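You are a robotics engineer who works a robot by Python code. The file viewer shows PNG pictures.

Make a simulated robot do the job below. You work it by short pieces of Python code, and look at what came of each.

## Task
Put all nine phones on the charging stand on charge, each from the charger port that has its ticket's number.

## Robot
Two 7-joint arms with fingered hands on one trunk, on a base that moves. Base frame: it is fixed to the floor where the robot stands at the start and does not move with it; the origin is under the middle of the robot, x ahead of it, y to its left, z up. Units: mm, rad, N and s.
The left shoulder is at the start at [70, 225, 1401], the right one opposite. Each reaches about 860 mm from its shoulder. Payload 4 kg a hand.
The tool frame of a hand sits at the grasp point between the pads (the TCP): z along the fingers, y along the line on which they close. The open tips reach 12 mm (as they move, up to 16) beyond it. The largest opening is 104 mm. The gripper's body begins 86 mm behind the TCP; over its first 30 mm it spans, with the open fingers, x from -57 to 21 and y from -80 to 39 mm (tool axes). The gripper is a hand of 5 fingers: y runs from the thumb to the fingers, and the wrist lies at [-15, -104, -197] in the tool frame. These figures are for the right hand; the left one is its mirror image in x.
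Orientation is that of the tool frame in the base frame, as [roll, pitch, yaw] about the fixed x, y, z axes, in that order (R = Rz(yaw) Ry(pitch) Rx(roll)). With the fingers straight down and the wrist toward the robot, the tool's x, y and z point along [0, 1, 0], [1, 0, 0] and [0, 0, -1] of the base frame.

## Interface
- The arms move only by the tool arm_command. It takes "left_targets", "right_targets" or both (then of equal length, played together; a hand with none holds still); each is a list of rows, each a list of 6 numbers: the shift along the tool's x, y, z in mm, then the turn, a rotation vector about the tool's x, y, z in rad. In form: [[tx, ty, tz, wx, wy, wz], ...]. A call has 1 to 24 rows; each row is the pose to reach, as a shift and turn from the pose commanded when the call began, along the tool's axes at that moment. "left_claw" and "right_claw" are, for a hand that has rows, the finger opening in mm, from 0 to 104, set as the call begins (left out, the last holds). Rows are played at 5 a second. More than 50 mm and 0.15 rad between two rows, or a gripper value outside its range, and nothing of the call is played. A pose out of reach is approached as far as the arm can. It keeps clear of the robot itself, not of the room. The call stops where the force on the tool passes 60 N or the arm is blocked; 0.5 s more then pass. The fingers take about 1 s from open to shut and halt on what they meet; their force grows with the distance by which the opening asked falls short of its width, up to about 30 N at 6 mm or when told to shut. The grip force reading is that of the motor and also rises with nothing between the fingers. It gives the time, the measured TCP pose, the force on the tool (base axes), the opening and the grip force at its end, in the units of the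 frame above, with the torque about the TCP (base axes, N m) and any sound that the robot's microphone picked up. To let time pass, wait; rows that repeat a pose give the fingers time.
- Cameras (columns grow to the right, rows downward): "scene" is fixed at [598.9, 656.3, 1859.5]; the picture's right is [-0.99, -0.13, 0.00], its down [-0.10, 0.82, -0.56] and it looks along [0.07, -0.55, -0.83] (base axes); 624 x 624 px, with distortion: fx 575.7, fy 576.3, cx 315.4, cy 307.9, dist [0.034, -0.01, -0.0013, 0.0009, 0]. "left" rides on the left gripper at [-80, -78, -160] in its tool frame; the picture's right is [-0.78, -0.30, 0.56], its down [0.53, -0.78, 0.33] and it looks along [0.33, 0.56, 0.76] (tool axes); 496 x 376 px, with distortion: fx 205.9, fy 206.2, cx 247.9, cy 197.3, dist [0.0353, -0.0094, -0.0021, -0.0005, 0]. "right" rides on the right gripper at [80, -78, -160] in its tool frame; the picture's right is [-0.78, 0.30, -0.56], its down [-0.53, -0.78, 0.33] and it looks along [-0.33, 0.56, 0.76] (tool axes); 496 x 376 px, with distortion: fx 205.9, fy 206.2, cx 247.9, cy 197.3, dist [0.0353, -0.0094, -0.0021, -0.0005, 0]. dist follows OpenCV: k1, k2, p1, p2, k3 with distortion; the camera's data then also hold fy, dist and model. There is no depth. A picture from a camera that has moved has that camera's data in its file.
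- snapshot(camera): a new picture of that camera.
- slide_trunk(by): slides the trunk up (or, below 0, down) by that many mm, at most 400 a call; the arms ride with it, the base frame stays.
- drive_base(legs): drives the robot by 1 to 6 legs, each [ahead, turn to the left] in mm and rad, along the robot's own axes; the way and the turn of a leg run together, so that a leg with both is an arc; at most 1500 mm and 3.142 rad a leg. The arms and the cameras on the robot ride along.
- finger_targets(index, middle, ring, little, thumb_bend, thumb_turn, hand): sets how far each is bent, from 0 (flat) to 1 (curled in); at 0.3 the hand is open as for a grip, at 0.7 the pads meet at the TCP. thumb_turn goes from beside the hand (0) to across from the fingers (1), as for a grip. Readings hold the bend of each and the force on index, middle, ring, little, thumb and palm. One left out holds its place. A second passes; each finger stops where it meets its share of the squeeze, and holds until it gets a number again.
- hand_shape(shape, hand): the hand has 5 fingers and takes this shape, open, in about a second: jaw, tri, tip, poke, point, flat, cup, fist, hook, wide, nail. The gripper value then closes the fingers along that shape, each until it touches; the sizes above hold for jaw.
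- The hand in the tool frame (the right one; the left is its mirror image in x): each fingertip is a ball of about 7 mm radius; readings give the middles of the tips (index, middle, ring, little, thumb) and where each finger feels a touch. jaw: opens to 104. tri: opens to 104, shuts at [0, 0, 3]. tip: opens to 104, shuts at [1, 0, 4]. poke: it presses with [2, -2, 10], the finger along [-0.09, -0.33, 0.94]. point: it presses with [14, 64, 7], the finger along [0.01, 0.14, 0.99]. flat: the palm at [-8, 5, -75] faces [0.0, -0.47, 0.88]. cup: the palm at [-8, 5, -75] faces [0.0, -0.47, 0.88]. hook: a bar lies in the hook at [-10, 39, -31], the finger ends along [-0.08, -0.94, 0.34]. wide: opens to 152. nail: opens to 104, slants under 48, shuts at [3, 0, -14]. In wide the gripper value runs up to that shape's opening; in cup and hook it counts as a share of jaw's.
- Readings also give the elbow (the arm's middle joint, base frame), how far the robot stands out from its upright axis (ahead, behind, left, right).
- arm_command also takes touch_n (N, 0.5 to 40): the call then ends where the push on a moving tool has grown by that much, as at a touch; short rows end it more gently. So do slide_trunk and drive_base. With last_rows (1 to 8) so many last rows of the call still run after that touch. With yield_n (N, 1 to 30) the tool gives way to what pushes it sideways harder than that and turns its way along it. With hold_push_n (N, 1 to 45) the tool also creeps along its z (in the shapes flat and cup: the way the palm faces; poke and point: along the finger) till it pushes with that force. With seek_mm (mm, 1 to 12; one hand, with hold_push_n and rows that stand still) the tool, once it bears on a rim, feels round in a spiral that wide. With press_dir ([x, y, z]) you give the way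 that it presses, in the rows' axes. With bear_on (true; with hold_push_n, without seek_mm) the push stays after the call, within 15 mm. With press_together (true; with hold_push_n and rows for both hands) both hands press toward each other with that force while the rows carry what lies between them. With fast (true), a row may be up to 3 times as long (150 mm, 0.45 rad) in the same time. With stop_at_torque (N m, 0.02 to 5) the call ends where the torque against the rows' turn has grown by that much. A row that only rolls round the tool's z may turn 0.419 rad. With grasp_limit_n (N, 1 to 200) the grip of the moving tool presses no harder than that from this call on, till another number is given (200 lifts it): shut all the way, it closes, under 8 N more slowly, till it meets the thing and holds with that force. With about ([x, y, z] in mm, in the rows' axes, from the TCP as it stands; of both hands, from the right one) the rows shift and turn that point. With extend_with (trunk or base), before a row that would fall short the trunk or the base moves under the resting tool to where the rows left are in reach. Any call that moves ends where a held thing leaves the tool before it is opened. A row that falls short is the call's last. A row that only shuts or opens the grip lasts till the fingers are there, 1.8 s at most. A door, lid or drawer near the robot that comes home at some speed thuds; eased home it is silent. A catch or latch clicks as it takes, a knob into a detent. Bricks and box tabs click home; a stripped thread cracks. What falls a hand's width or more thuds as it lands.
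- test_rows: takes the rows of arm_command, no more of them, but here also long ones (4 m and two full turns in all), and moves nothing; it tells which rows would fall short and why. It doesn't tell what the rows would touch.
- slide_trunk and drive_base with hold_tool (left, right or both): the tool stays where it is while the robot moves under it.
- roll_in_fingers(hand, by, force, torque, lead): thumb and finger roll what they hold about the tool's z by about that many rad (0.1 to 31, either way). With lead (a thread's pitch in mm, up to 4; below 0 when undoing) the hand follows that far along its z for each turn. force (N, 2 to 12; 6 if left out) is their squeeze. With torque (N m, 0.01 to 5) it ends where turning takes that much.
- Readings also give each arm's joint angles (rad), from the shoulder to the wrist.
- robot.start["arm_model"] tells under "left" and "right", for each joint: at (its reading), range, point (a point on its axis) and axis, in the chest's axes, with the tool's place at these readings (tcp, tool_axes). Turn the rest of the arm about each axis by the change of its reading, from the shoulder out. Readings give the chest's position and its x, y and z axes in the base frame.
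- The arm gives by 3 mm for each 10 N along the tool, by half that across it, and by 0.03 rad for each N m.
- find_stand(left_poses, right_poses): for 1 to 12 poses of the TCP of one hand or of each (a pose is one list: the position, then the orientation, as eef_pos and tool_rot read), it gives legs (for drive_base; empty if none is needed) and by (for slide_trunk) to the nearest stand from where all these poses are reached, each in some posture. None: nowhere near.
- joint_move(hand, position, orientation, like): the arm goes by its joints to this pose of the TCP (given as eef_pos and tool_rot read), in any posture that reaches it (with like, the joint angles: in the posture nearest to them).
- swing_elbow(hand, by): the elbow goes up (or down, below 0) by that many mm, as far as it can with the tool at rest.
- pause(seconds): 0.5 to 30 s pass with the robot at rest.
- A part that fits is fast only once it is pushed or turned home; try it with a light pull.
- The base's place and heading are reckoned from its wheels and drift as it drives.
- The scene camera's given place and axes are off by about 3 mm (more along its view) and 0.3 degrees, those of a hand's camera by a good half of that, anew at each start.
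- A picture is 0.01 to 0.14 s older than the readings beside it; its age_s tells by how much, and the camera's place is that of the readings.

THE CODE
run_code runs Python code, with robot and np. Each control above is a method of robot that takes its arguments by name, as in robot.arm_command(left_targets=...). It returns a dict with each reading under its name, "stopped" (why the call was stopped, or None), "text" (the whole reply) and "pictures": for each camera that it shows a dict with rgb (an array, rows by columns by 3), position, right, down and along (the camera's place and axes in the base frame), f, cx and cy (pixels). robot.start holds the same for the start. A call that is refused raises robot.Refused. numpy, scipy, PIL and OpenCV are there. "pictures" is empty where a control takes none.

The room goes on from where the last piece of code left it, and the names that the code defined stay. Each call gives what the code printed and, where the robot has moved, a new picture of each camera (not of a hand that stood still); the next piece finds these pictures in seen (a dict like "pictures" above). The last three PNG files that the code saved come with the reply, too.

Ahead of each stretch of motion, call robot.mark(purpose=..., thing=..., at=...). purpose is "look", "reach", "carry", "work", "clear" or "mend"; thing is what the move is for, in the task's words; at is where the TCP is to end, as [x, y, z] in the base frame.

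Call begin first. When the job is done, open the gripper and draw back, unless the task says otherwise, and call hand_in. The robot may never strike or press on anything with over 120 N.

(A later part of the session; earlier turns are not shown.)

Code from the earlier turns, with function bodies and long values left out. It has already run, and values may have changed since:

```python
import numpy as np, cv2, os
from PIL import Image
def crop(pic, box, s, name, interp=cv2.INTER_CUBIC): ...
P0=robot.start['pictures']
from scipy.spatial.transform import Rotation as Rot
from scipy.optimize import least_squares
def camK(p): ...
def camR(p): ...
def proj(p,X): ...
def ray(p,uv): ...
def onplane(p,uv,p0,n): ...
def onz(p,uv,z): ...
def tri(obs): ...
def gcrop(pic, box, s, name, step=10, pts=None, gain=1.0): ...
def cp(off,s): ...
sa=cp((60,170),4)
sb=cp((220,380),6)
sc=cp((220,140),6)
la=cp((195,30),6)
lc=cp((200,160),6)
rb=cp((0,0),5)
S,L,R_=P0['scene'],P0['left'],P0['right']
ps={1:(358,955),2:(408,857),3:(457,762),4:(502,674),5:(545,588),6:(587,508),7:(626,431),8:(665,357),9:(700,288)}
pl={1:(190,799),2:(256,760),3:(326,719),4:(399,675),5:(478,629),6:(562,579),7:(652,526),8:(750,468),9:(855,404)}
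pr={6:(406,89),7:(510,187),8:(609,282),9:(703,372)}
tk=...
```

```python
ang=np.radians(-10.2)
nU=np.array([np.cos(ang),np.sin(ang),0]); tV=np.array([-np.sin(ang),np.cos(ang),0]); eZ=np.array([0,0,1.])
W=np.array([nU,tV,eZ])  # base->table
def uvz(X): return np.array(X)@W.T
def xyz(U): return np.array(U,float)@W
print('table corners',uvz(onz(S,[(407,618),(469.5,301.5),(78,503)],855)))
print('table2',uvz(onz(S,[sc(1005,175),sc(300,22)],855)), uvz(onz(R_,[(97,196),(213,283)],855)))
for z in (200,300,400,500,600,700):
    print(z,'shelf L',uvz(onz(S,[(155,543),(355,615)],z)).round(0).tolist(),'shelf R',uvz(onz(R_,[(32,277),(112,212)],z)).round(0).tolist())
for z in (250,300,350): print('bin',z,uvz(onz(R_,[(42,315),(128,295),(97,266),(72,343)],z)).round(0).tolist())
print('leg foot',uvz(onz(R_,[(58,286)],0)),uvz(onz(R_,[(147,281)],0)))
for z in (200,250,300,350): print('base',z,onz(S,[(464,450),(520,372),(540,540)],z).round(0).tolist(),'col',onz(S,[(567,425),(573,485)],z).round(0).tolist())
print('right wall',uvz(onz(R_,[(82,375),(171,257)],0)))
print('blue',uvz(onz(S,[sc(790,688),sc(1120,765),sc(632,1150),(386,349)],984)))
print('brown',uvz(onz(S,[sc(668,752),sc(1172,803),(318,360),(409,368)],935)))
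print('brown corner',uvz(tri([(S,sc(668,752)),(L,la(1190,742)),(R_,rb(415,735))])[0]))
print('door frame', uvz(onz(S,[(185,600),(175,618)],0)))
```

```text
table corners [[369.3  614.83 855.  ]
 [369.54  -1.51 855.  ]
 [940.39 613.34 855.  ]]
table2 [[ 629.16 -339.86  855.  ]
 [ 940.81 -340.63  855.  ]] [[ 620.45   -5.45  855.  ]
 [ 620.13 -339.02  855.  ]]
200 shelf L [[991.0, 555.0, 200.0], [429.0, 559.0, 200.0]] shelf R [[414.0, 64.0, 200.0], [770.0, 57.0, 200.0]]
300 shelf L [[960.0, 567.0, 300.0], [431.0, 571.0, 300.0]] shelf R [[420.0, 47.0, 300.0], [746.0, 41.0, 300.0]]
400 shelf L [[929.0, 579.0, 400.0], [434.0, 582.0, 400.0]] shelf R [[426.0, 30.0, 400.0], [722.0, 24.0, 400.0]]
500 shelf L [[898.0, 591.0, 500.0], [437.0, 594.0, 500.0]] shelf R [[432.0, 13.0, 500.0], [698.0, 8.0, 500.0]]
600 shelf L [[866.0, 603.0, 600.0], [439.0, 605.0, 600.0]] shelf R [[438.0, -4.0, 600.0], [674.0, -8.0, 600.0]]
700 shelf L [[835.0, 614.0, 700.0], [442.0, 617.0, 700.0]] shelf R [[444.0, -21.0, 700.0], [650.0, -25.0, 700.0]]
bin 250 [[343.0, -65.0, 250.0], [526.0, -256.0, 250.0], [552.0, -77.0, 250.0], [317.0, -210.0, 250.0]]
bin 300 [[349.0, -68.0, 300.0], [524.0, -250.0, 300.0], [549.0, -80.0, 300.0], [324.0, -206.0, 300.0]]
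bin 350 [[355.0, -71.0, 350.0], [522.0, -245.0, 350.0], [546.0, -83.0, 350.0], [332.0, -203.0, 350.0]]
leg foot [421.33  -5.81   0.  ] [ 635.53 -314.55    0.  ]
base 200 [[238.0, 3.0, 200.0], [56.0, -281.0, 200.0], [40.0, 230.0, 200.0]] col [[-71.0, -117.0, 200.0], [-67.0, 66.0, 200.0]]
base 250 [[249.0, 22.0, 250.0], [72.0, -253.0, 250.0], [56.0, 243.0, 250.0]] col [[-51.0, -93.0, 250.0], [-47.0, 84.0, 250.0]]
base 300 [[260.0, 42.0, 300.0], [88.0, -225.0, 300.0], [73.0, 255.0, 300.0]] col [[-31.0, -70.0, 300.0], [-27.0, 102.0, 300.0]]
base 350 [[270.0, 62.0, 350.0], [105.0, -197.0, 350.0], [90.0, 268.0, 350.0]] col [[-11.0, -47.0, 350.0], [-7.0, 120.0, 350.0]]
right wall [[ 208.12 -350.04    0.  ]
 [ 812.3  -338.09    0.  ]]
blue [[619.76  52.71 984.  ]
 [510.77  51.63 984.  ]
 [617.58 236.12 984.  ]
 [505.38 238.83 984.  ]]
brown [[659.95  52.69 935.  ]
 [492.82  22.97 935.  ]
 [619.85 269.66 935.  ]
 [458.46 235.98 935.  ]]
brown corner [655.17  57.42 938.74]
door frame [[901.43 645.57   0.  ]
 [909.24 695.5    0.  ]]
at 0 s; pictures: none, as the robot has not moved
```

```python
ZT=855.
# plug tip / rear pixel pairs in the scene picture
plug_px={
 'W1A':(sb(125,937),sb(250,925)),'W1s':(sb(110,812),sb(210,803)),
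 'K1A':(sb(308,586),sb(422,590)),'K1s':(sb(283,482),sb(390,472)),
 'W2A':(sb(257,262),sb(362,298)),'W2s':(sb(308,175),sb(397,206)),
 'W3A':(sb(786,152),sb(817,245)),'W3s':(sb(895,190),sb(928,268)),
 'W4A':(sc(490,1118),sc(528,1040)),'W4s':(sc(397,1082),sc(437,1018)),
 'W5A':(sc(300,577),sc(350,533)),'W5s':(sc(228,547),sc(280,497)),
 'K2A':(sc(177,416),sc(258,418)),'K2s':(sc(180,356),sc(260,359)),
 'K3A':(sc(347,228),sc(398,272)),'K3s':(sc(428,202),sc(474,246)),
 'K4A':(sc(748,212),sc(730,272)),'K4s':(sc(817,238),sc(813,292))}
plug0={}
for k,(a,b) in plug_px.items():
    A=uvz(onz(S,a,ZT+4));B=uvz(onz(S,b,ZT+4)); d=A-B
    plug0[k]=(A,B,np.degrees(np.arctan2(d[1],d[0])))
    print(k,'tip',A[:2].round(0),'rear',B[:2].round(0),'len %.1f'%np.linalg.norm(d),'head %.0f'%plug0[k][2])
AM=robot.start['arm_model']
def fk(hand,q,chest=np.array([0,0,1400.6]),CR=np.eye(3),full=False):
    m=AM[hand]; R=np.eye(3); t=np.zeros(3); pts=[];axs=[]
    for i in range(7):
        p=np.array(m['point'][i]); a=np.array(m['axis'][i]); a=a/np.linalg.norm(a)
        pts.append(CR@(R@p+t)+chest); axs.append(CR@R@a)
        Ri=Rot.from_rotvec(a*(q[i]-m['at'][i])).as_matrix()
        t=R@(p-Ri@p)+t; R=R@Ri
    P=CR@(R@np.array(m['tcp'])+t)+chest; RR=CR@R@np.array(m['tool_axes']).T
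    return (P,RR,np.array(pts),np.array(axs)) if full else (P,RR)
def ik(hand,P,Rm,q0,chest,CR,it=60,margin=0.05):
    rg=np.array(AM[hand]['range']); lo=rg[:,0]+margin; hi=rg[:,1]-margin
    q=np.clip(np.array(q0,float),lo,hi)
    for _ in range(it):
        p,r,pts,axs=fk(hand,q,chest,CR,True)
        e=np.r_[P-p,300*Rot.from_matrix(Rm@r.T).as_rotvec()]
        if np.linalg.norm(e)<0.3: break
        J=np.vstack([np.cross(axs,p-pts).T,300*axs.T])
        free=np.ones(7,bool)
        for _2 in range(3):
            Jf=J*free
            dq=Jf.T@np.linalg.solve(Jf@Jf.T+400*np.eye(6),e)
            bad=((q<=lo+1e-6)&(dq<0))|((q>=hi-1e-6)&(dq>0))
            if not bad.any(): break
            free&=~bad
        dq*=min(1,0.4/np.abs(dq).max())
        q=np.clip(q+dq,lo,hi)
    return q,np.linalg.norm(e)
def Rz(a): return Rot.from_euler('z',a,degrees=True).as_matrix()
def Ry(a): return Rot.from_euler('y',a,degrees=True).as_matrix()
def Rx(a): return Rot.from_euler('x',a,degrees=True).as_matrix()
def toolR(hand,head,tilt=0,roll=0):
    # table axes; plug heading (deg from u), hand leaning back by tilt
    base=np.diag([1,-1,-1.]) if hand=='right' else np.diag([-1,1,-1.])
    return Rz(head)@Rx(roll)@Ry(-tilt)@base
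print(toolR('right',0,20), toolR('left',0,20))
for h in ('left','right'):
    print(fk(h,robot.start[h+'_joint angles'],full=True)[2])
```

```text
W1A tip [656. 582.] rear [625. 568.] len 34.3 head 23
W1s tip [673. 552.] rear [647. 541.] len 28.0 head 22
K1A tip [641. 476.] rear [609. 467.] len 33.2 head 15
K1s tip [659. 449.] rear [630. 437.] len 31.7 head 23
W2A tip [690. 387.] rear [656. 388.] len 34.7 head -2
W2s tip [685. 355.] rear [655. 357.] len 29.9 head -3
W3A tip [545. 303.] rear [528. 330.] len 32.0 head -57
W3s tip [509. 305.] rear [493. 327.] len 27.1 head -54
W4A tip [688. 165.] rear [686. 131.] len 34.3 head 86
W4s tip [723. 161.] rear [719. 131.] len 29.5 head 81
W5A tip [833. -43.] rear [822. -70.] len 28.6 head 68
W5s tip [864. -49.] rear [854. -79.] len 31.6 head 71
K2A tip [ 907. -107.] rear [ 876. -115.] len 31.9 head 16
K2s tip [ 918. -137.] rear [ 887. -145.] len 31.9 head 15
K3A tip [ 878. -225.] rear [ 850. -208.] len 33.1 head -32
K3s tip [ 851. -249.] rear [ 825. -231.] len 31.9 head -35
K4A tip [ 724. -283.] rear [ 722. -248.] len 35.3 head -86
K4s tip [ 693. -277.] rear [ 687. -247.] len 30.8 head -78
[[ 0.94  0.    0.34]
 [ 0.   -1.    0.  ]
 [ 0.34  0.   -0.94]] [[-0.94  0.    0.34]
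 [ 0.    1.    0.  ]
 [-0.34  0.   -0.94]]
[[  69.7   155.   1400.7 ]
 [  69.7   225.   1400.7 ]
 [ 134.32  298.77 1386.94]
 [ 299.56  459.5  1362.37]
 [ 339.04  375.3  1402.21]
 [ 382.08  185.21 1482.54]
 [ 415.13  185.24 1438.59]]
[[  69.7  -155.   1400.7 ]
 [  69.7  -225.   1400.7 ]
 [ 123.53 -254.65 1323.04]
 [ 265.2  -325.67 1153.75]
 [ 328.46 -326.61 1232.68]
 [ 426.97 -315.49 1418.74]
 [ 459.97 -315.52 1374.83]]
at 0 s; pictures: none, as the robot has not moved
```

```python
portv={k:469-45.9*(k-1) for k in range(1,10)}
phv={8:33,6:98,9:163,4:231,7:293,2:357,5:434,1:500,3:565}
def wrist(hand,P,Rm): return P+Rm@np.array([-15 if hand=='right' else 15,-104,-197.])
def poses(hand,tilt):
    out={}
    for k,(A,B,h) in plug0.items():
        out[k]=(B+(A-B)/np.linalg.norm(A-B)*8+[0,0,-10],toolR(hand,h,tilt))
    for k,v in portv.items(): out['port%d'%k]=(np.array([825,v,982.]),toolR(hand,0,tilt))
    for k,v in phv.items(): out['ph%d'%k]=(np.array([735,v,895.]),toolR(hand,0,tilt))
    return out
for (su,sv,sh,cz) in [(200,260,10,1300),(200,260,0,1300),(150,150,10,1300)]:
  print(su,sv,sh,cz)
  for hand in ('left','right'):
    sho=np.array([su,sv,cz])+Rz(sh)@np.array([70,225 if hand=='left' else -225,0])
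    print(hand,{k:int(np.linalg.norm(wrist(hand,*v)-sho)) for k,v in poses(hand,10).items()})
```

```text
200 260 10 1300
left {'W1A': 475, 'W1s': 496, 'K1A': 470, 'K1s': 507, 'W2A': 505, 'W2s': 518, 'W3A': 370, 'W3s': 360, 'W4A': 739, 'W4s': 765, 'W5A': 964, 'W5s': 993, 'K2A': 994, 'K2s': 1021, 'K3A': 968, 'K3s': 967, 'K4A': 846, 'K4s': 842, 'port1': 575, 'port2': 587, 'port3': 602, 'port4': 620, 'port5': 641, 'port6': 665, 'port7': 691, 'port8': 718, 'port9': 748, 'ph8': 756, 'ph6': 709, 'ph9': 665, 'ph4': 623, 'ph7': 588, 'ph2': 558, 'ph5': 529, 'ph1': 513, 'ph3': 504}
right {'W1A': 694, 'W1s': 679, 'K1A': 614, 'K1s': 586, 'W2A': 600, 'W2s': 577, 'W3A': 534, 'W3s': 514, 'W4A': 378, 'W4s': 401, 'W5A': 493, 'W5s': 523, 'K2A': 569, 'K2s': 584, 'K3A': 636, 'K3s': 626, 'K4A': 628, 'K4s': 587, 'port1': 712, 'port2': 679, 'port3': 648, 'port4': 618, 'port5': 591, 'port6': 566, 'port7': 544, 'port8': 524, 'port9': 509, 'ph8': 442, 'ph6': 459, 'ph9': 485, 'ph4': 519, 'ph7': 555, 'ph2': 597, 'ph5': 652, 'ph1': 703, 'ph3': 755}
200 260 0 1300
left {'W1A': 442, 'W1s': 462, 'K1A': 437, 'K1s': 473, 'W2A': 472, 'W2s': 485, 'W3A': 347, 'W3s': 339, 'W4A': 704, 'W4s': 729, 'W5A': 931, 'W5s': 959, 'K2A': 963, 'K2s': 990, 'K3A': 940, 'K3s': 940, 'K4A': 821, 'K4s': 819, 'port1': 535, 'port2': 547, 'port3': 562, 'port4': 581, 'port5': 603, 'port6': 627, 'port7': 654, 'port8': 683, 'port9': 713, 'ph8': 726, 'ph6': 678, 'ph9': 632, 'ph4': 588, 'ph7': 553, 'ph2': 522, 'ph5': 492, 'ph1': 476, 'ph3': 468}
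right {'W1A': 721, 'W1s': 708, 'K1A': 642, 'K1s': 615, 'W2A': 631, 'W2s': 610, 'W3A': 566, 'W3s': 544, 'W4A': 408, 'W4s': 433, 'W5A': 521, 'W5s': 551, 'K2A': 601, 'K2s': 615, 'K3A': 667, 'K3s': 656, 'K4A': 654, 'K4s': 612, 'port1': 749, 'port2': 717, 'port3': 686, 'port4': 657, 'port5': 630, 'port6': 606, 'port7': 583, 'port8': 564, 'port9': 548, 'ph8': 478, 'ph6': 496, 'ph9': 522, 'ph4': 555, 'ph7': 591, 'ph2': 632, 'ph5': 686, 'ph1': 736, 'ph3': 787}
150 150 10 1300
left {'W1A': 522, 'W1s': 537, 'K1A': 492, 'K1s': 525, 'W2A': 512, 'W2s': 518, 'W3A': 360, 'W3s': 341, 'W4A': 725, 'W4s': 752, 'W5A': 933, 'W5s': 964, 'K2A': 953, 'K2s': 978, 'K3A': 914, 'K3s': 910, 'K4A': 783, 'K4s': 774, 'port1': 609, 'port2': 612, 'port3': 619, 'port4': 629, 'port5': 642, 'port6': 658, 'port7': 676, 'port8': 697, 'port9': 721, 'ph8': 713, 'ph6': 673, 'ph9': 638, 'ph4': 606, 'ph7': 582, 'ph2': 564, 'ph5': 551, 'ph1': 549, 'ph3': 554}
right {'W1A': 807, 'W1s': 792, 'K1A': 726, 'K1s': 696, 'W2A': 709, 'W2s': 685, 'W3A': 640, 'W3s': 620, 'W4A': 441, 'W4s': 467, 'W5A': 521, 'W5s': 549, 'K2A': 609, 'K2s': 619, 'K3A': 666, 'K3s': 651, 'K4A': 636, 'K4s': 595, 'port1': 827, 'port2': 792, 'port3': 759, 'port4': 727, 'port5': 696, 'port6': 668, 'port7': 641, 'port8': 617, 'port9': 595, 'ph8': 517, 'ph6': 545, 'ph9': 579, 'ph4': 619, 'ph7': 661, 'ph2': 706, 'ph5': 765, 'ph1': 817, 'ph3': 871}
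at 0 s; pictures: none, as the robot has not moved
```

```python
gcrop(L,(0,0,496,376),2.8,'a.png',step=20,gain=1.8)
print(uvz(onz(L,[(160,322),(150,375),(128,322),(100,235),(0,200),(200,375),(0,375)],0)).round(0))
```

```text
[[  466.  2157.     0.]
 [   80.  2253.     0.]
 [  532.  2696.     0.]
 [ 1876.  3787.     0.]
 [ 8420. 17181.     0.]
 [   64.  1647.     0.]
 [  185.  6449.     0.]]
at 0 s; pictures: a.png
```

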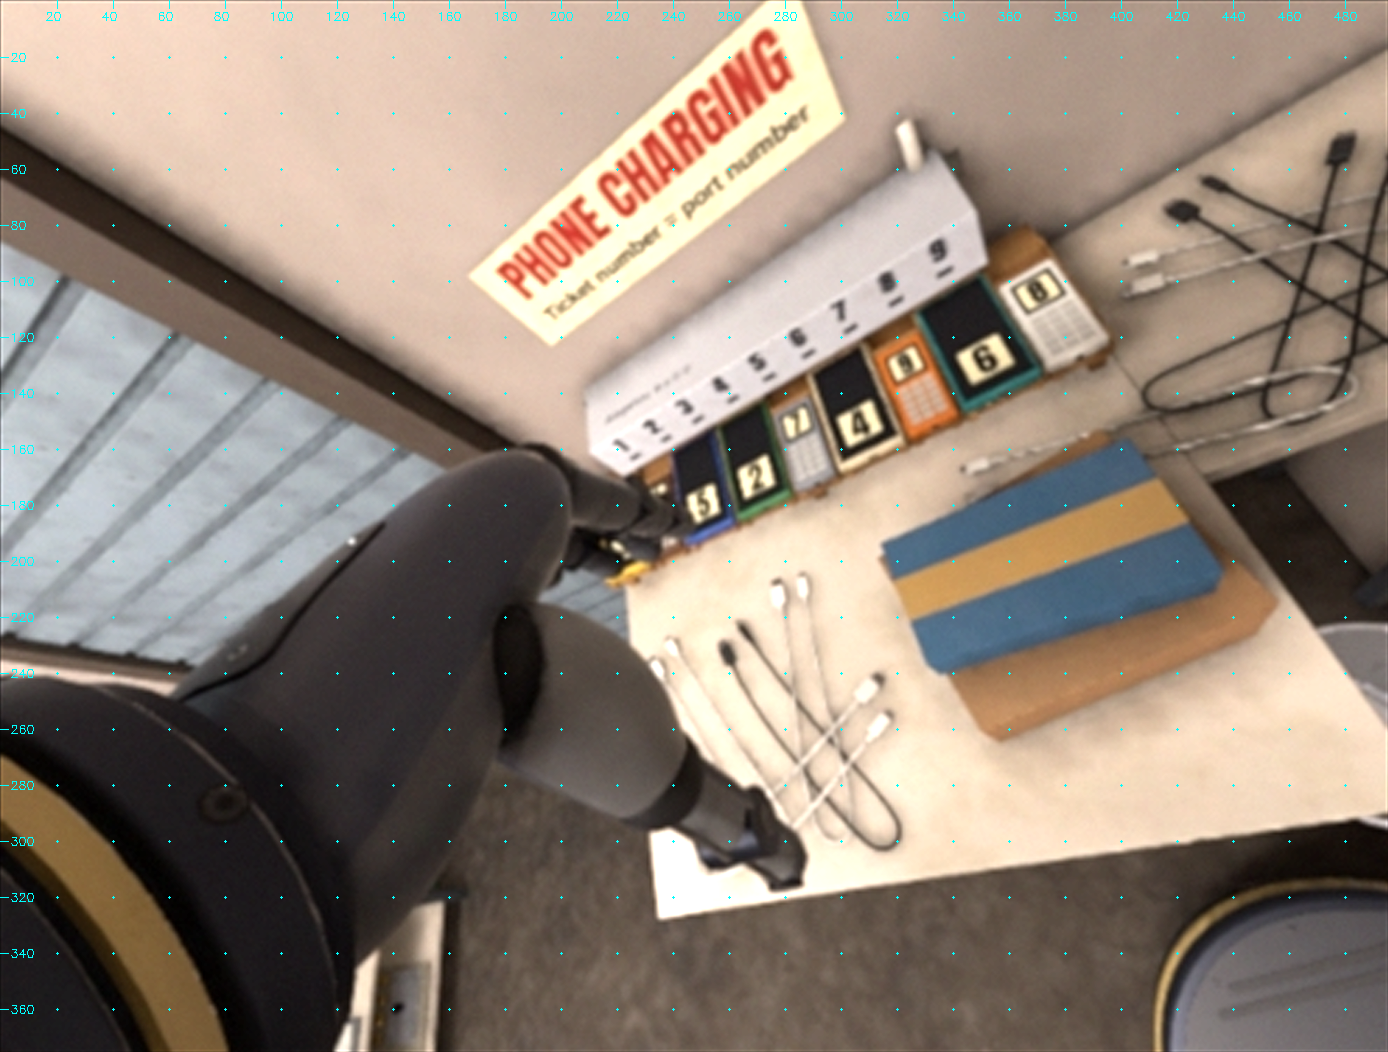

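```python
def az(p,uv):
    d=uvz(ray(p,uv)); return np.degrees(np.arctan2(d[1],d[0]))
print(uvz(S['position']),uvz(R_['position']))
print('S',[round(az(S,q),1) for q in [(355,618),(363,605),(379,612),(372,622)]])
print('R',[round(az(R_,q),1) for q in [(2,272.5),(32,277.5),(56,281),(2,290),(48,290)]])
for s in (10,20,30,40):
  for w in (30,40):
    c=uvz(S['position']);d=uvz(R_['position'])
    f=lambda c,u,v:round(np.degrees(np.arctan2(v-c[1],u-c[0])),1)
    print(s,w,'S',f(c,369+s+w,614-s-w),f(c,369+s,614-s),'R',f(d,369+s+w,s+w),f(d,369+s,s))
```

```text
[ 473.21  751.98 1859.5 ] [ 485.26 -136.02 1381.3 ]
S [np.float64(-103.9), np.float64(-104.7), np.float64(-114.8), np.float64(-115.1)]
R [np.float64(110.2), np.float64(110.0), np.float64(108.9), np.float64(121.6), np.float64(122.4)]
10 30 S -109.8 -122.5 R 113.4 126.0
10 40 S -106.1 -122.5 R 109.6 126.0
20 30 S -106.1 -118.1 R 109.6 121.7
20 40 S -102.6 -118.1 R 106.0 121.7
30 30 S -102.6 -113.8 R 106.0 117.5
30 40 S -99.3 -113.8 R 102.7 117.5
40 30 S -99.3 -109.8 R 102.7 113.4
40 40 S -96.3 -109.8 R 99.5 113.4
at 0 s; pictures: none, as the robot has not moved
```

```python
robot.mark(purpose='reach',thing='charging cables on the table',at=[780,430,1285])
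r=robot.drive_base(legs=[[0,np.radians(54.8)],[215,0],[199,-np.radians(58)]])
print(r['text'])
```

```text
time: 7.3
left_eef_pos: [782.7, 414.1, 1286.2]
left_tool_rot: [-3.14, 0.001, 1.516]
left_force: [-0.3, -0.2, 0.2]
left_wrist_torque: [-0.02, 0.01, -0.03]
left_width: 103.8
left_grip_force: 0.1
left_shape: jaw
left_bend: [0.3, 0.3, 0.3, 0.3, 0.3, 0.97]
left_finger forces: [0.0, 0.1, 0.0, 0.0, 0.0, 0.0]
left_fingertips: [[-6.4, 58.2, 2.8], [10.6, 59.2, 4.2], [28.6, 60.0, 0.2], [43.1, 56.6, -19.0], [0.3, -59.2, 2.3]]
left_joint angles: [1.361, 0.841, -1.028, 2.206, 1.051, -1.756, 1.161]
left_elbow: [612.8, 715.4, 1359.7]
right_eef_pos: [801.9, -58.2, 1220.7]
right_tool_rot: [-3.141, 0.0, 1.515]
right_force: [0.3, 0.2, -0.5]
right_wrist_torque: [0.02, 0.0, -0.02]
right_width: 103.7
right_grip_force: 0.1
right_shape: jaw
right_bend: [0.3, 0.3, 0.3, 0.3, 0.3, 0.97]
right_finger forces: [0.0, 0.1, 0.0, 0.0, 0.0, 0.0]
right_fingertips: [[5.3, 57.8, 3.0], [-11.8, 58.7, 3.4], [-28.4, 59.2, 0.3], [-42.6, 57.6, -18.8], [-0.1, -59.0, 2.5]]
right_joint angles: [0.606, 0.304, 0.096, 2.042, 0.34, -2.009, 0.059]
right_elbow: [533.0, -68.0, 1156.0]
trunk travel left (down, up): [-896.0, 44.0]
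robot x, y, heading: [288.4, 274.3, -0.059]
stands out: [608.0, 270.0, 535.0, 386.0]
chest position: [288.0, 272.2, 1400.2]
chest axes: [[0.9984, -0.0567, -0.0001], [0.0567, 0.9984, 0.0002], [0.0001, -0.0002, 1.0]]
at 7 s; pictures: scene, right, left
```

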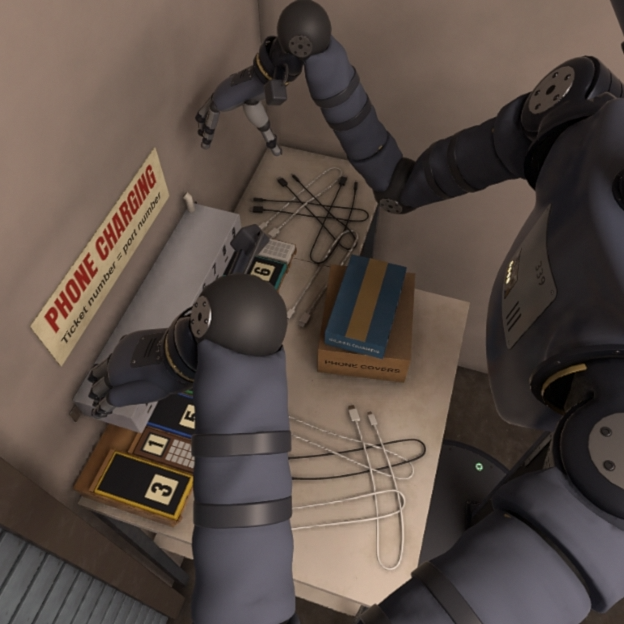

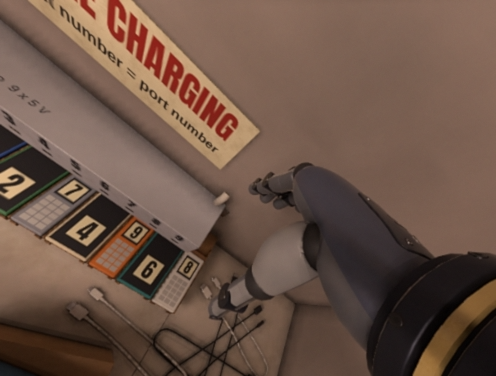

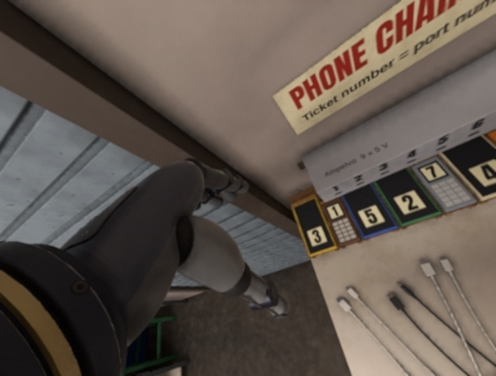

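```python
P1=dict(seen)
robot.mark(purpose='reach',thing='plug of the left white cable',at=[735,420,900])
r=robot.hand_shape(shape='nail',hand='left')
r=robot.hand_shape(shape='nail',hand='right')
print(r['text'])
```

```text
time: 9.1
left_eef_pos: [782.7, 414.2, 1286.2]
left_tool_rot: [3.141, 0.001, 1.516]
left_force: [0.2, 0.3, 0.5]
left_wrist_torque: [0.02, 0.0, 0.0]
left_width: 103.8
left_grip_force: 0.0
left_shape: nail
left_bend: [0.3, 0.93, 0.95, 0.96, 0.3, 0.97]
left_finger forces: [0.1, 0.0, 0.1, 0.0, 0.0, 0.0]
left_fingertips: [[0.6, 58.8, 1.5], [8.5, -4.9, -47.2], [24.7, -6.2, -55.0], [36.2, -8.8, -61.6], [-0.2, -61.3, 2.0]]
left_joint angles: [1.361, 0.841, -1.028, 2.206, 1.051, -1.756, 1.161]
left_elbow: [612.8, 715.4, 1359.7]
right_eef_pos: [801.9, -58.0, 1220.8]
right_tool_rot: [-3.141, 0.0, 1.513]
right_force: [0.5, -0.1, 0.8]
right_wrist_torque: [0.02, 0.02, 0.01]
right_width: 103.3
right_grip_force: 0.0
right_shape: nail
right_bend: [0.31, 0.9, 0.92, 0.92, 0.3, 0.97]
right_finger forces: [0.0, 0.0, 0.0, 0.0, 0.0, 0.1]
right_fingertips: [[1.6, 57.8, 3.2], [-8.4, -2.8, -42.0], [-24.6, -5.6, -49.7], [-36.8, -8.0, -55.6], [-0.1, -59.0, 2.5]]
right_joint angles: [0.606, 0.304, 0.096, 2.044, 0.339, -2.009, 0.059]
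right_elbow: [533.0, -68.0, 1156.0]
trunk travel left (down, up): [-896.0, 44.0]
robot x, y, heading: [288.4, 274.3, -0.059]
stands out: [599.0, 270.0, 535.0, 386.0]
chest position: [288.1, 272.4, 1400.2]
chest axes: [[0.9984, -0.0567, -0.0001], [0.0567, 0.9984, 0.0], [0.0001, 0.0, 1.0]]
at 9 s; pictures: scene
```

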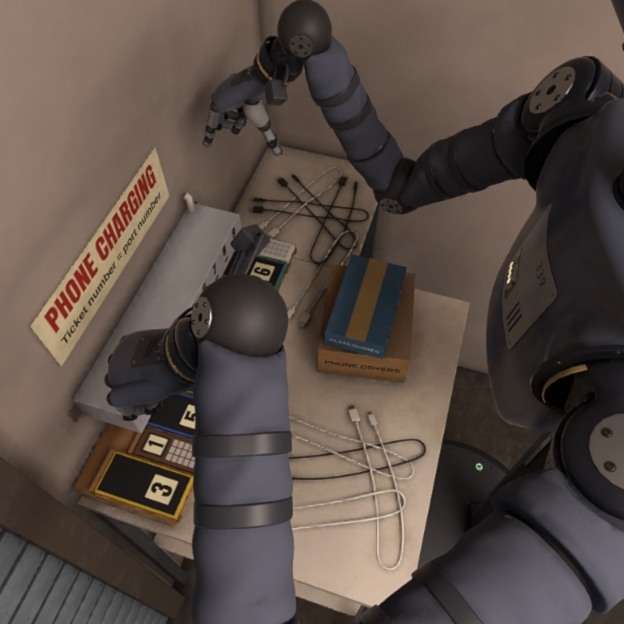

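```python
from scipy.spatial.transform import Slerp
ST={'r':r}; LOG=[]; PICS={'S0':S,'L0':L,'R0':R_,'S1':P1['scene'],'L1':P1['left'],'R1':P1['right']}
def pose(hand,r=None):
    r=r or ST['r']
    return uvz(r[hand+'_eef_pos']), W@Rot.from_euler('xyz',r[hand+'_tool_rot']).as_matrix()
def htr(hand,Rm):
    base=np.diag([1,-1,-1.]) if hand=='right' else np.diag([-1,1,-1.])
    a=Rot.from_matrix(Rm@base.T).as_euler('ZXY',degrees=True); return np.array([a[0],-a[2],a[1]])
def brief(r,hands=('left','right')):
    print('t',r['time'],'stopped',r['stopped'])
    for h in hands:
        P,Rm=pose(h,r)
        print(' ',h,'P',P.round(1),'h/t/r',htr(h,Rm).round(1),'F',uvz(r[h+'_force']).round(1),'w',r[h+'_width'],'g',r[h+'_grip_force'],'tips',r[h+'_fingertips'][0],r[h+'_fingertips'][4],'ff',r[h+'_finger forces'],'elb',uvz(r[h+'_elbow']).round(0),'q',np.round(r[h+'_joint angles'],2))
    known=('time:','left_','right_','trunk travel','robot x','stands out','chest ')
    ex=[l for l in r['text'].split('\n') if l.strip() and not l.startswith(known)]
    if ex: print('  >>',' | '.join(ex))
def path_rows(hand,wps,vmax=42,wmax=0.13,n=None,ease=True,round_mm=25):
    P0_,R0_=pose(hand)
    Ps=[P0_]+[np.array(w[0],float) for w in wps]; Rs=[R0_]
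    for w in wps: Rs.append(w[1] if w[1] is not None else Rs[-1])
    # dense polyline in "row cost", corners rounded
    cost=[0]
    for i in range(1,len(Ps)):
        cost.append(cost[-1]+max(np.linalg.norm(Ps[i]-Ps[i-1])/vmax,Rot.from_matrix(Rs[i]@Rs[i-1].T).magnitude()/wmax,1e-4))
    cost=np.array(cost); T=cost[-1]; sl=Slerp(cost,Rot.from_matrix(np.array(Rs))); Ps=np.array(Ps)
    if n is None: n=int(np.ceil(T+(1.5 if ease and T>1 else 0)))
    n=max(n,1)
    if ease and n>=4:
        wv=np.ones(n); wv[0]=0.5; wv[-1]=0.35; wv[-2]=0.8
    elif ease and n==3: wv=np.array([0.8,1,0.6])
    else: wv=np.ones(n)
    s=np.minimum(np.cumsum(wv)/wv.sum()*T,T)
    rows=[];ab=[]
    for si in s:
        P=np.array([np.interp(si,cost,Ps[:,k]) for k in range(3)]); Rm=sl(si).as_matrix()
        rows.append(list(R0_.T@(P-P0_))+list(Rot.from_matrix(R0_.T@Rm).as_rotvec())); ab.append((P,Rm))
    return [[float(x) for x in q] for q in rows]
def cmd(show=True,**kw):
    r=robot.arm_command(**kw); ST['r']=r; LOG.append({k:v for k,v in r.items() if k!='pictures'})
    if show: brief(r,[h for h in ('left','right') if h+'_targets' in kw])
    return r
def go(hand,wps,claw=None,test=False,vmax=42,wmax=0.13,n=None,ease=True,hold=0,**kw):
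    rows=path_rows(hand,wps,vmax,wmax,n,ease); rows+= [rows[-1]]*hold
    if test: 
        t=robot.test_rows(**{hand+'_targets':rows}); print(len(rows),t['text']); return t
    kw[hand+'_targets']=rows
    if claw is not None: kw[hand+'_claw']=float(claw)
    return cmd(**kw)
def mark(p,thing,U): robot.mark(purpose=p,thing=thing,at=[float(round(x,1)) for x in xyz(U)])
def snap(cam,name=None):
    s=robot.snapshot(camera=cam); p=dict(s['pictures'][cam]); 
    if cam!='scene': p['tcp']=pose(cam); p['tips']=ST['r'][cam+'_fingertips']
    p['cam']=cam
    if name: PICS[name]=p
    return p
brief(r)
go('left',[([610,520,950],toolR('left',-60,0)),([640,538,885],toolR('left',22,0))],test=True)
mark('reach','phone plug of the left white cable',[610,520,950])
r=go('left',[([610,520,950],toolR('left',-60,0))],claw=24)
p=snap('left','L2')
gcrop(p,(0,0,496,376),2.8,'a.png',step=20)
```

```text
t 9.1 stopped None
  left P [ 697.   546.3 1286.2] h/t/r [-82.9   0.1   0. ] F [0.1 0.3 0.5] w 103.8 g 0.0 tips [0.6, 58.8, 1.5] [-0.2, -61.3, 2.0] ff [0.1, 0.0, 0.1, 0.0, 0.0, 0.0] elb [ 476.  813. 1360.] q [ 1.36  0.84 -1.03  2.21  1.05 -1.76  1.16]
  right P [ 799.5   84.9 1220.8] h/t/r [96.9  0.   0. ] F [ 0.5 -0.   0.8] w 103.3 g 0.0 tips [1.6, 57.8, 3.2] [-0.1, -59.0, 2.5] ff [0.0, 0.0, 0.0, 0.0, 0.0, 0.1] elb [ 537.   27. 1156.] q [ 0.61  0.3   0.1   2.04  0.34 -2.01  0.06]
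21 every row is in reach
left fingertips at the last pose, as now bent (base frame): [[713.0, 473.0, 883.0], [717.0, 411.0, 932.0], [702.0, 405.0, 940.0], [691.0, 401.0, 947.0], [737.0, 358.0, 883.0]]
t 11.6 stopped None
  left P [609.5 520.8 948.1] h/t/r [-60.3   0.   -0. ] F [ 0.1 -0.2 -0.4] w 23.2 g 0.1 tips [-2.5, 18.7, -14.2] [-1.1, -20.8, -15.0] ff [0.1, 0.0, 0.0, 0.0, 0.0, 0.0] elb [ 412.  773. 1201.] q [ 0.68  0.72 -1.53  2.1   0.09 -1.62  1.84]
  >> left joints allow a turn about the tool's z of: [1.571, -1.222]
at 12 s; pictures: scene, left, a.png
```

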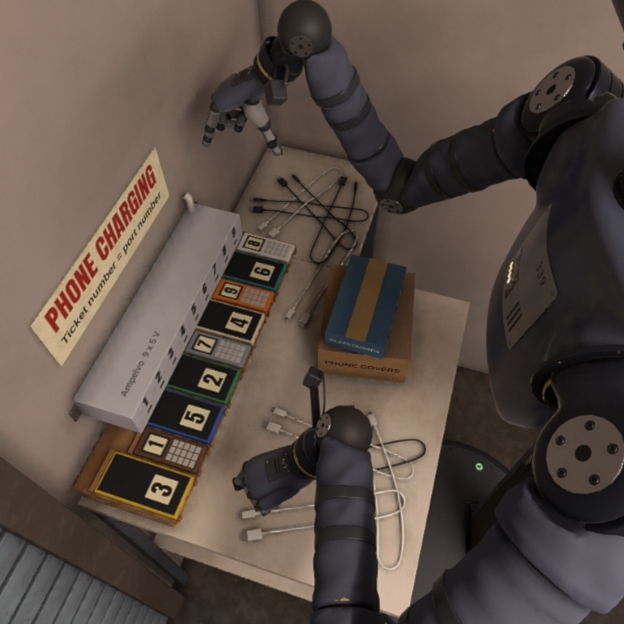

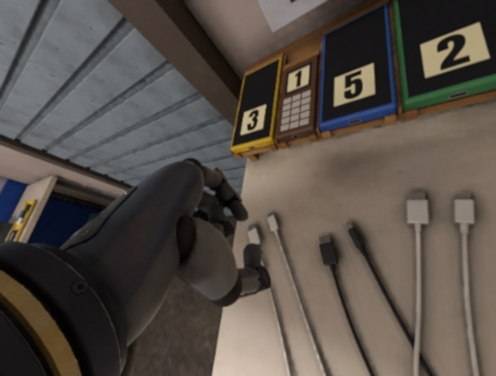

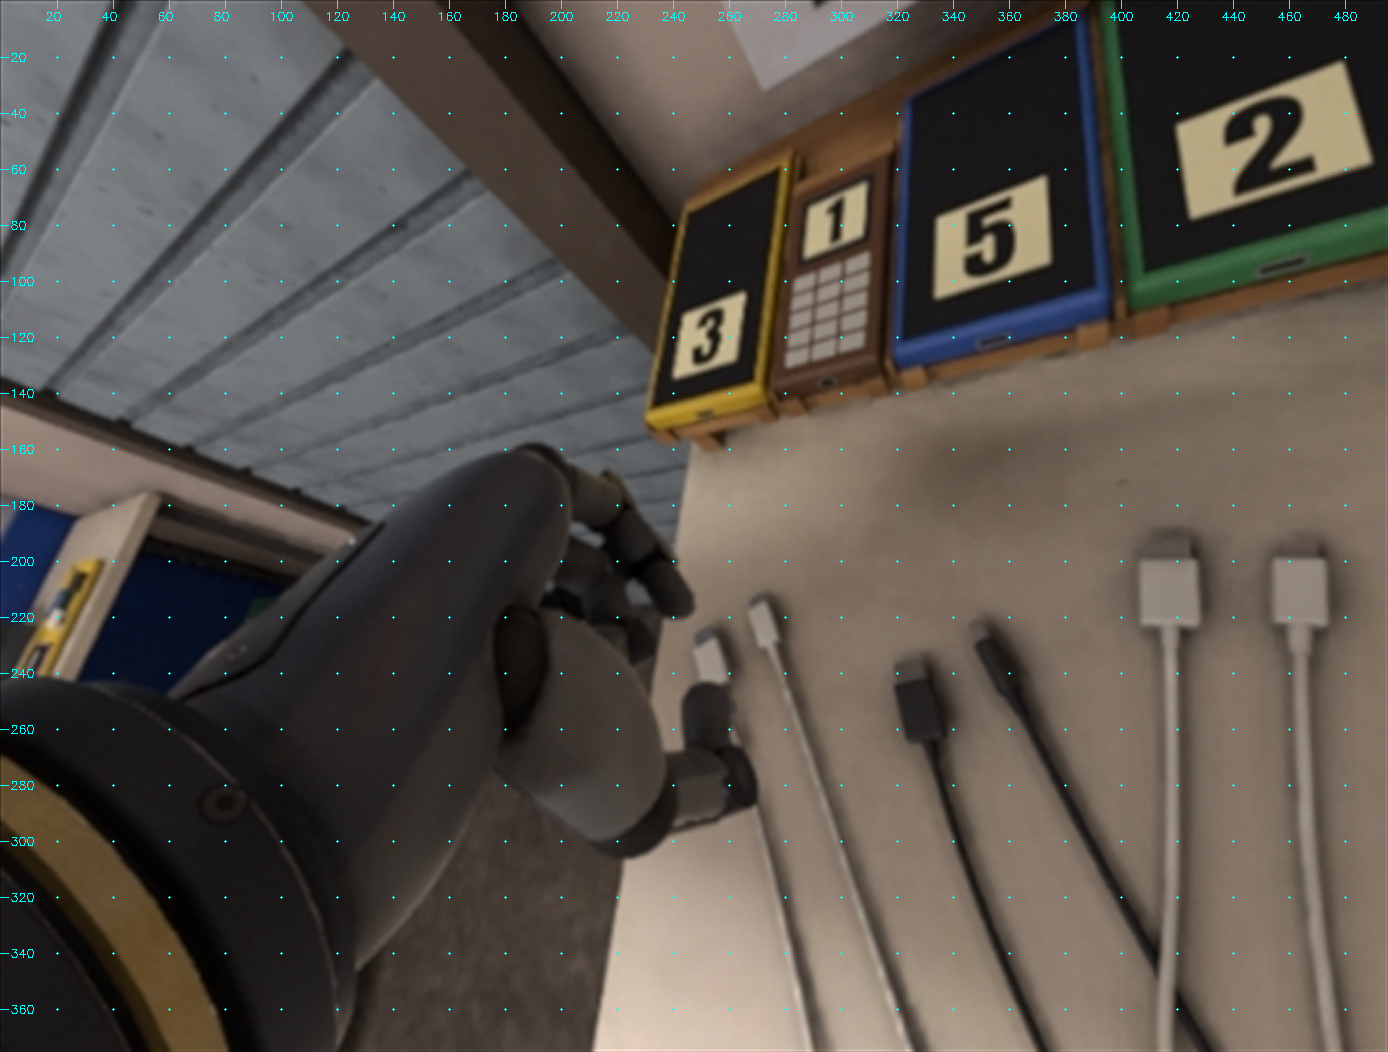

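```python
def camtool(p,P,Rm):
    return Rm.T@(uvz(p['position'])-P), (camR(p)@W.T)@Rm
rr=[q for q in [robot.start]]
print(*camtool(L,*pose('left',robot.start)),sep='\n'); print(*camtool(R_,*pose('right',robot.start)),sep='\n')
print(*camtool(PICS['L2'],*PICS['L2']['tcp']),sep='\n')
print(*camtool(seen['left'],*PICS['L2']['tcp']),sep='\n')
for k in PICS: PICS[k]=dict(PICS[k]); PICS[k]['cam']={'S':'scene','L':'left','R':'right'}[k[0]]; PICS[k]['pre']=k in('L0','R0'); PICS[k]['name']=k
CAL={'scene':np.zeros(6),'left':np.zeros(6),'right':np.zeros(6),'drift':np.zeros(3)}
def C(p,cal=None,own=None):
    # corrected camera, in table axes
    cal=cal or CAL
    pos=uvz(p['position']); Rc=camR(p)@W.T
    c=cal[p['cam']].copy()
    o=own if own is not None else p.get('own')
    if o is not None: c=c+o
    pos=pos+Rc.T@c[:3]; Rc=Rot.from_rotvec(c[3:]/1000).as_matrix().T@Rc
    if p.get('pre'):
        d=cal['drift']; Q=Rot.from_rotvec([0,0,d[2]/1000]).as_matrix(); o_=np.array([750,300,0.])
        pos=Q@(pos-o_)+o_+[d[0],d[1],0]; Rc=Rc@Q.T
    q=dict(p); q['position']=pos; q['right'],q['down'],q['along']=Rc; return q
def rect(c,o,e1,e2,w,h,res,gray=False):
    xs=(np.arange(int(round(w/res))+1)*res-w/2); ys=(np.arange(int(round(h/res))+1)*res-h/2)
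    G=np.array(o,float)+xs[None,:,None]*np.array(e1,float)+ys[:,None,None]*np.array(e2,float)
    uv=proj(c,G.reshape(-1,3)).reshape(len(ys),len(xs),2).astype(np.float32)
    im=c['rgb'].astype(np.float32)
    out=cv2.remap(im,uv[...,0],uv[...,1],cv2.INTER_CUBIC,borderValue=0)
    return out.mean(2) if gray else np.clip(out,0,255).astype(np.uint8)
def top(c,u0,u1,v0,v1,z,res,step=20,gain=1,pts=None):
    im=rect(c,[(u0+u1)/2,(v0+v1)/2,z],[0,-1,0],[-1,0,0],v1-v0,u1-u0,res)
    im=np.ascontiguousarray(np.clip(im*float(gain),0,255).astype(np.uint8))
    if step:
        for v in range(int(v0//step+1)*step,int(v1),step):
            X=int(round((v1-v)/res)); cv2.putText(im,str(v),(X-12,12),0,0.38,(0,255,255),1)
            for u in range(int(u0//step+1)*step,int(u1),step): cv2.circle(im,(X,int(round((u1-u)/res))),1,(0,255,255),-1)
        for u in range(int(u0//step+1)*step,int(u1),step): cv2.putText(im,str(u),(2,int((u1-u)/res)+4),0,0.38,(0,255,255),1)
    if pts is not None:
        for q in np.atleast_2d(pts): cv2.drawMarker(im,(int(round((v1-q[1])/res)),int(round((u1-q[0])/res))),(255,0,0),cv2.MARKER_CROSS,9,1)
    return im
def save(n,*ims,ax=0):
    if ax==0:
        w=max(i.shape[1] for i in ims); ims=[np.pad(i,((0,3),(0,w-i.shape[1]),(0,0))) for i in ims]
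    else:
        h=max(i.shape[0] for i in ims); ims=[np.pad(i,((0,h-i.shape[0]),(0,3),(0,0))) for i in ims]
    Image.fromarray(np.concatenate(ims,ax)).save(n)
save('a.png',*[top(C(PICS[k]),730,900,-10,630,914,0.5) for k in ('S0','L0','R0')])
save('b.png',*[top(C(PICS[k]),730,900,-10,630,914,0.5) for k in ('L1','R1','L2')])
```

```text
[ -79.18  -76.92 -161.15]
[[-0.78 -0.3   0.56]
 [ 0.53 -0.78  0.33]
 [ 0.33  0.56  0.76]]
[  80.18  -77.99 -159.57]
[[-0.78  0.3  -0.56]
 [-0.53 -0.78  0.33]
 [-0.33  0.55  0.76]]
[ -81.51  -77.75 -161.45]
[[-0.78 -0.3   0.56]
 [ 0.53 -0.78  0.33]
 [ 0.33  0.55  0.76]]
[ -81.51  -77.75 -161.45]
[[-0.78 -0.3   0.56]
 [ 0.53 -0.78  0.33]
 [ 0.33  0.55  0.76]]
at 12 s; pictures: a.png, b.png
```

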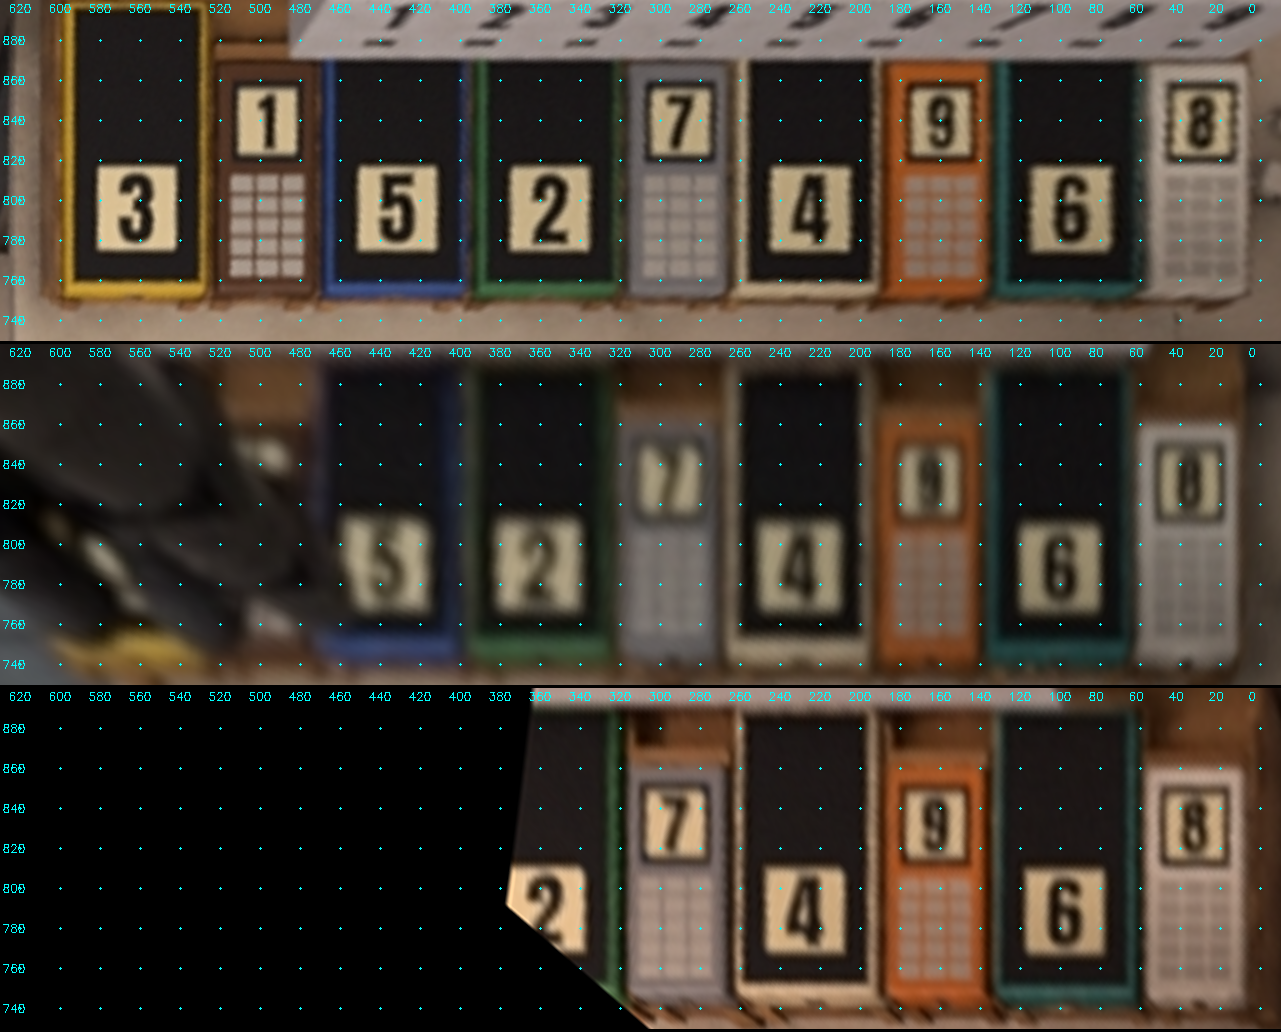

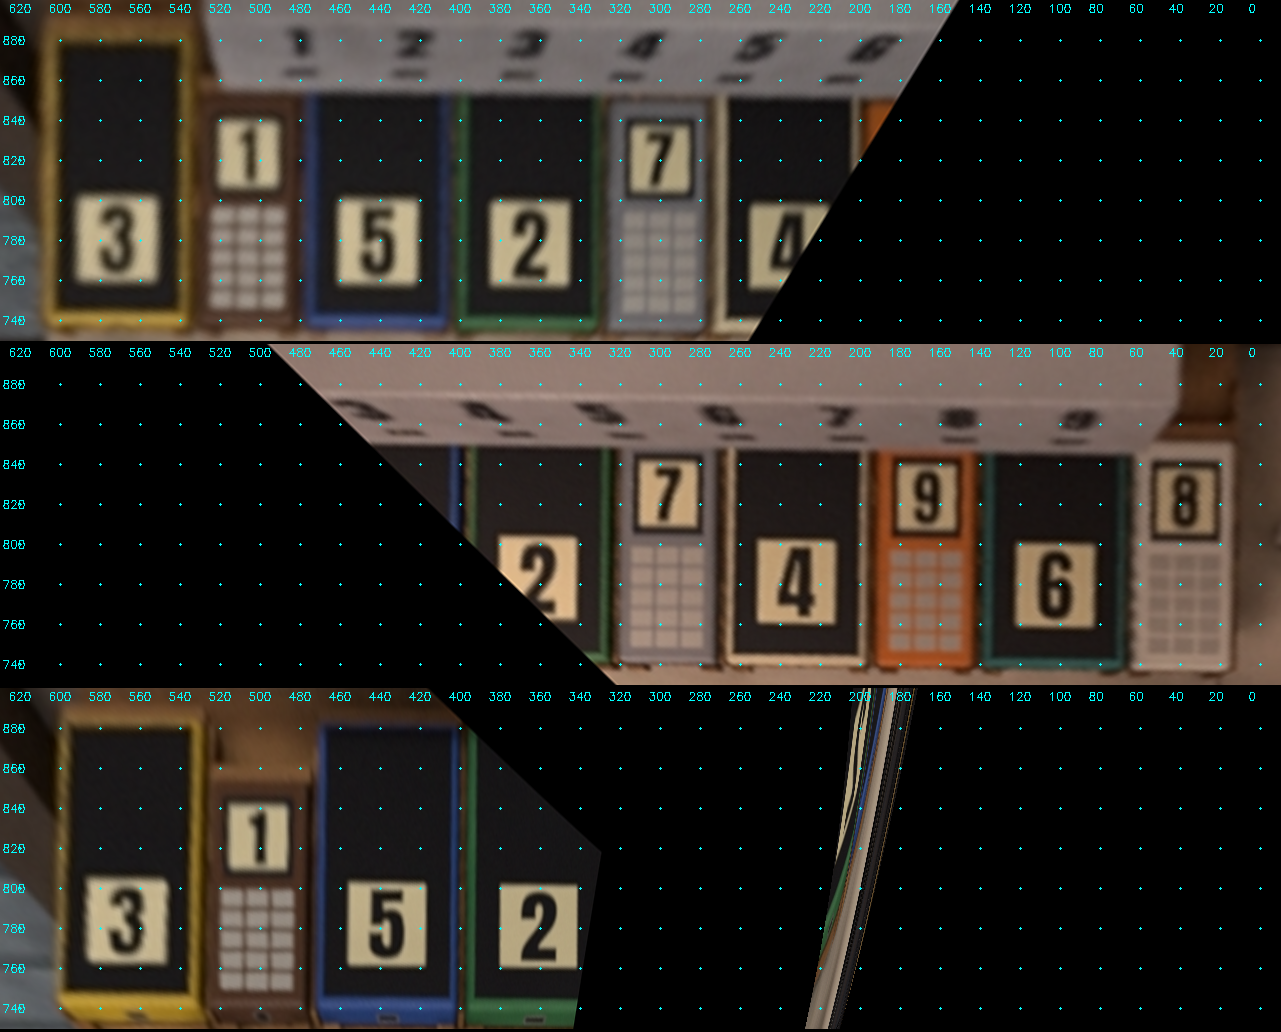

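```python
from scipy import ndimage as ndi
def inimg(c,X,m=3):
    X=np.atleast_2d(X); uv=proj(c,X); h,w=c['rgb'].shape[:2]
    d=(X-c['position'])@np.array(c['along']); rr=np.linalg.norm(X-c['position'],axis=1)
    return bool(np.all((uv[:,0]>m)&(uv[:,0]<w-1-m)&(uv[:,1]>m)&(uv[:,1]<h-1-m)&(d>0.5*rr)))
def ticket_px(c,X,small):
    res=0.25; half=(33 if not small else 28)
    im=rect(c,X,[0,-1,0],[-1,0,0],2*half,2*half,res).astype(float)
    g=im[...,0]+im[...,1]-1.0*im[...,2] if small else im.mean(2)
    g=im.mean(2)
    n=g.shape[0]; k=int(14/res); core=g[n//2-k:n//2+k,n//2-k:n//2+k]
    hi=np.percentile(core,85); lo=np.percentile(g,8); th=lo+(hi-lo)*(0.62 if small else 0.5)
    lab,m=ndi.label(g>th); best=None
    area0=(30*34 if small else 41*42)
    for i in range(1,m+1):
        pts=np.argwhere(lab==i)
        if len(pts)<1500: continue
        hull=cv2.convexHull(pts[:,::-1].astype(np.int32)); M=cv2.moments(hull)
        a=M['m00']*res*res; cx,cy=M['m10']/M['m00'],M['m01']/M['m00']
        if 0.75<a/area0<1.2: best=(a,cx,cy)
    if best is None: return None
    Y=np.array(X,float)+np.array([half-best[2]*res,half-best[1]*res,0])
    hs=16 if small else 21
    if not inimg(c,Y+np.array([[hs,hs,0],[hs,-hs,0],[-hs,hs,0],[-hs,-hs,0]]),1): return None
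    return proj(c,Y)[0],Y,best[0]
def blob_px(c,X,rad=(9,4),dark=True):
    # centroid of dark blob in the picture near the projection of X (plane u=const)
    X=np.array(X,float)
    cs=X+np.array([[0,a*rad[0],b*rad[1]] for a,b in((1,1),(1,-1),(-1,-1),(-1,1))])
    if not inimg(c,cs): return None
    g=c['rgb'].astype(float).mean(2); s=6
    for it in range(4):
        q=proj(c,X+np.array([[0,a*rad[0],b*rad[1]] for a,b in((1,1),(1,-1),(-1,-1),(-1,1))]))
        x0,y0=np.floor(q.min(0)-4).astype(int); x1,y1=np.ceil(q.max(0)+4).astype(int)
        M=np.array([[s,0,-x0*s],[0,s,-y0*s]],float); sub=cv2.warpAffine(g,M,((x1-x0)*s,(y1-y0)*s),flags=cv2.INTER_CUBIC)
        m=np.zeros(sub.shape,np.uint8); cv2.fillPoly(m,[np.round((q-[x0,y0])*s).astype(np.int32)],1)
        m=cv2.dilate(m,np.ones((2*s+1,2*s+1),np.uint8))>0
        hi=np.percentile(sub[m],80); lo=sub[m].min()
        wgt=np.clip((hi-sub)/(hi-lo)-0.35,0,None)*m
        yy,xx=np.mgrid[:sub.shape[0],:sub.shape[1]]
        uv=np.array([(wgt*xx).sum(),(wgt*yy).sum()])/wgt.sum()/s+[x0,y0]
        X=onplane(c,uv,X,[1,0,0])
    return uv,X,hi-lo
OBS={}
guess={'S0':(795.5,-2),'L0':(790,2),'R0':(789,-4),'L1':(779,6),'R1':(782,2),'L2':(782,2)}
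for k,(u0,dv) in guess.items():
    c=C(PICS[k])
    for t,v in phv.items():
        sm=t in(1,7,9,8)
        o=ticket_px(c,[u0+(43 if sm else 0),v+dv,914],sm)
        if o is not None: OBS[(k,'t%d'%t)]=o[0]; print(k,t,o[1][:2].round(1),int(o[2]),end=' | ')
    print()
save('a.png',*[rect(C(PICS[k]),[836 if k[1]=='0' else 830,285,1000],[0,-1,0],[0,0,-1],480,100,0.4) for k in ('S0','L0','R0','L1','R1')])
```

```text
S0 6 [795.8  94.6] 1700 | S0 4 [795.8 225. ] 1693 | S0 2 [795.8 355.3] 1671 | S0 5 [795.9 431.5] 1673 | S0 1 [839.5 496.6] 907 | S0 3 [796.1 561.8] 1655 | 
L0 6 [788.4 100.3] 1701 | 
R0 6 [788.5  97.9] 1652 | R0 4 [789.  227.8] 1663 | 
L1 2 [778.3 365.3] 1666 | L1 5 [779.3 441.3] 1675 | L1 3 [780.7 571.6] 1699 | 
R1 6 [779.4 102.6] 1639 | R1 9 [823.5 166.8] 883 | R1 4 [781.3 232.1] 1621 | R1 7 [825.2 296.3] 887 | 
L2 2 [781.1 361. ] 1625 | L2 5 [782.1 436.8] 1618 | L2 1 [825.6 501.1] 897 | L2 3 [783.8 566.8] 1681 |
at 12 s; pictures: a.png
```

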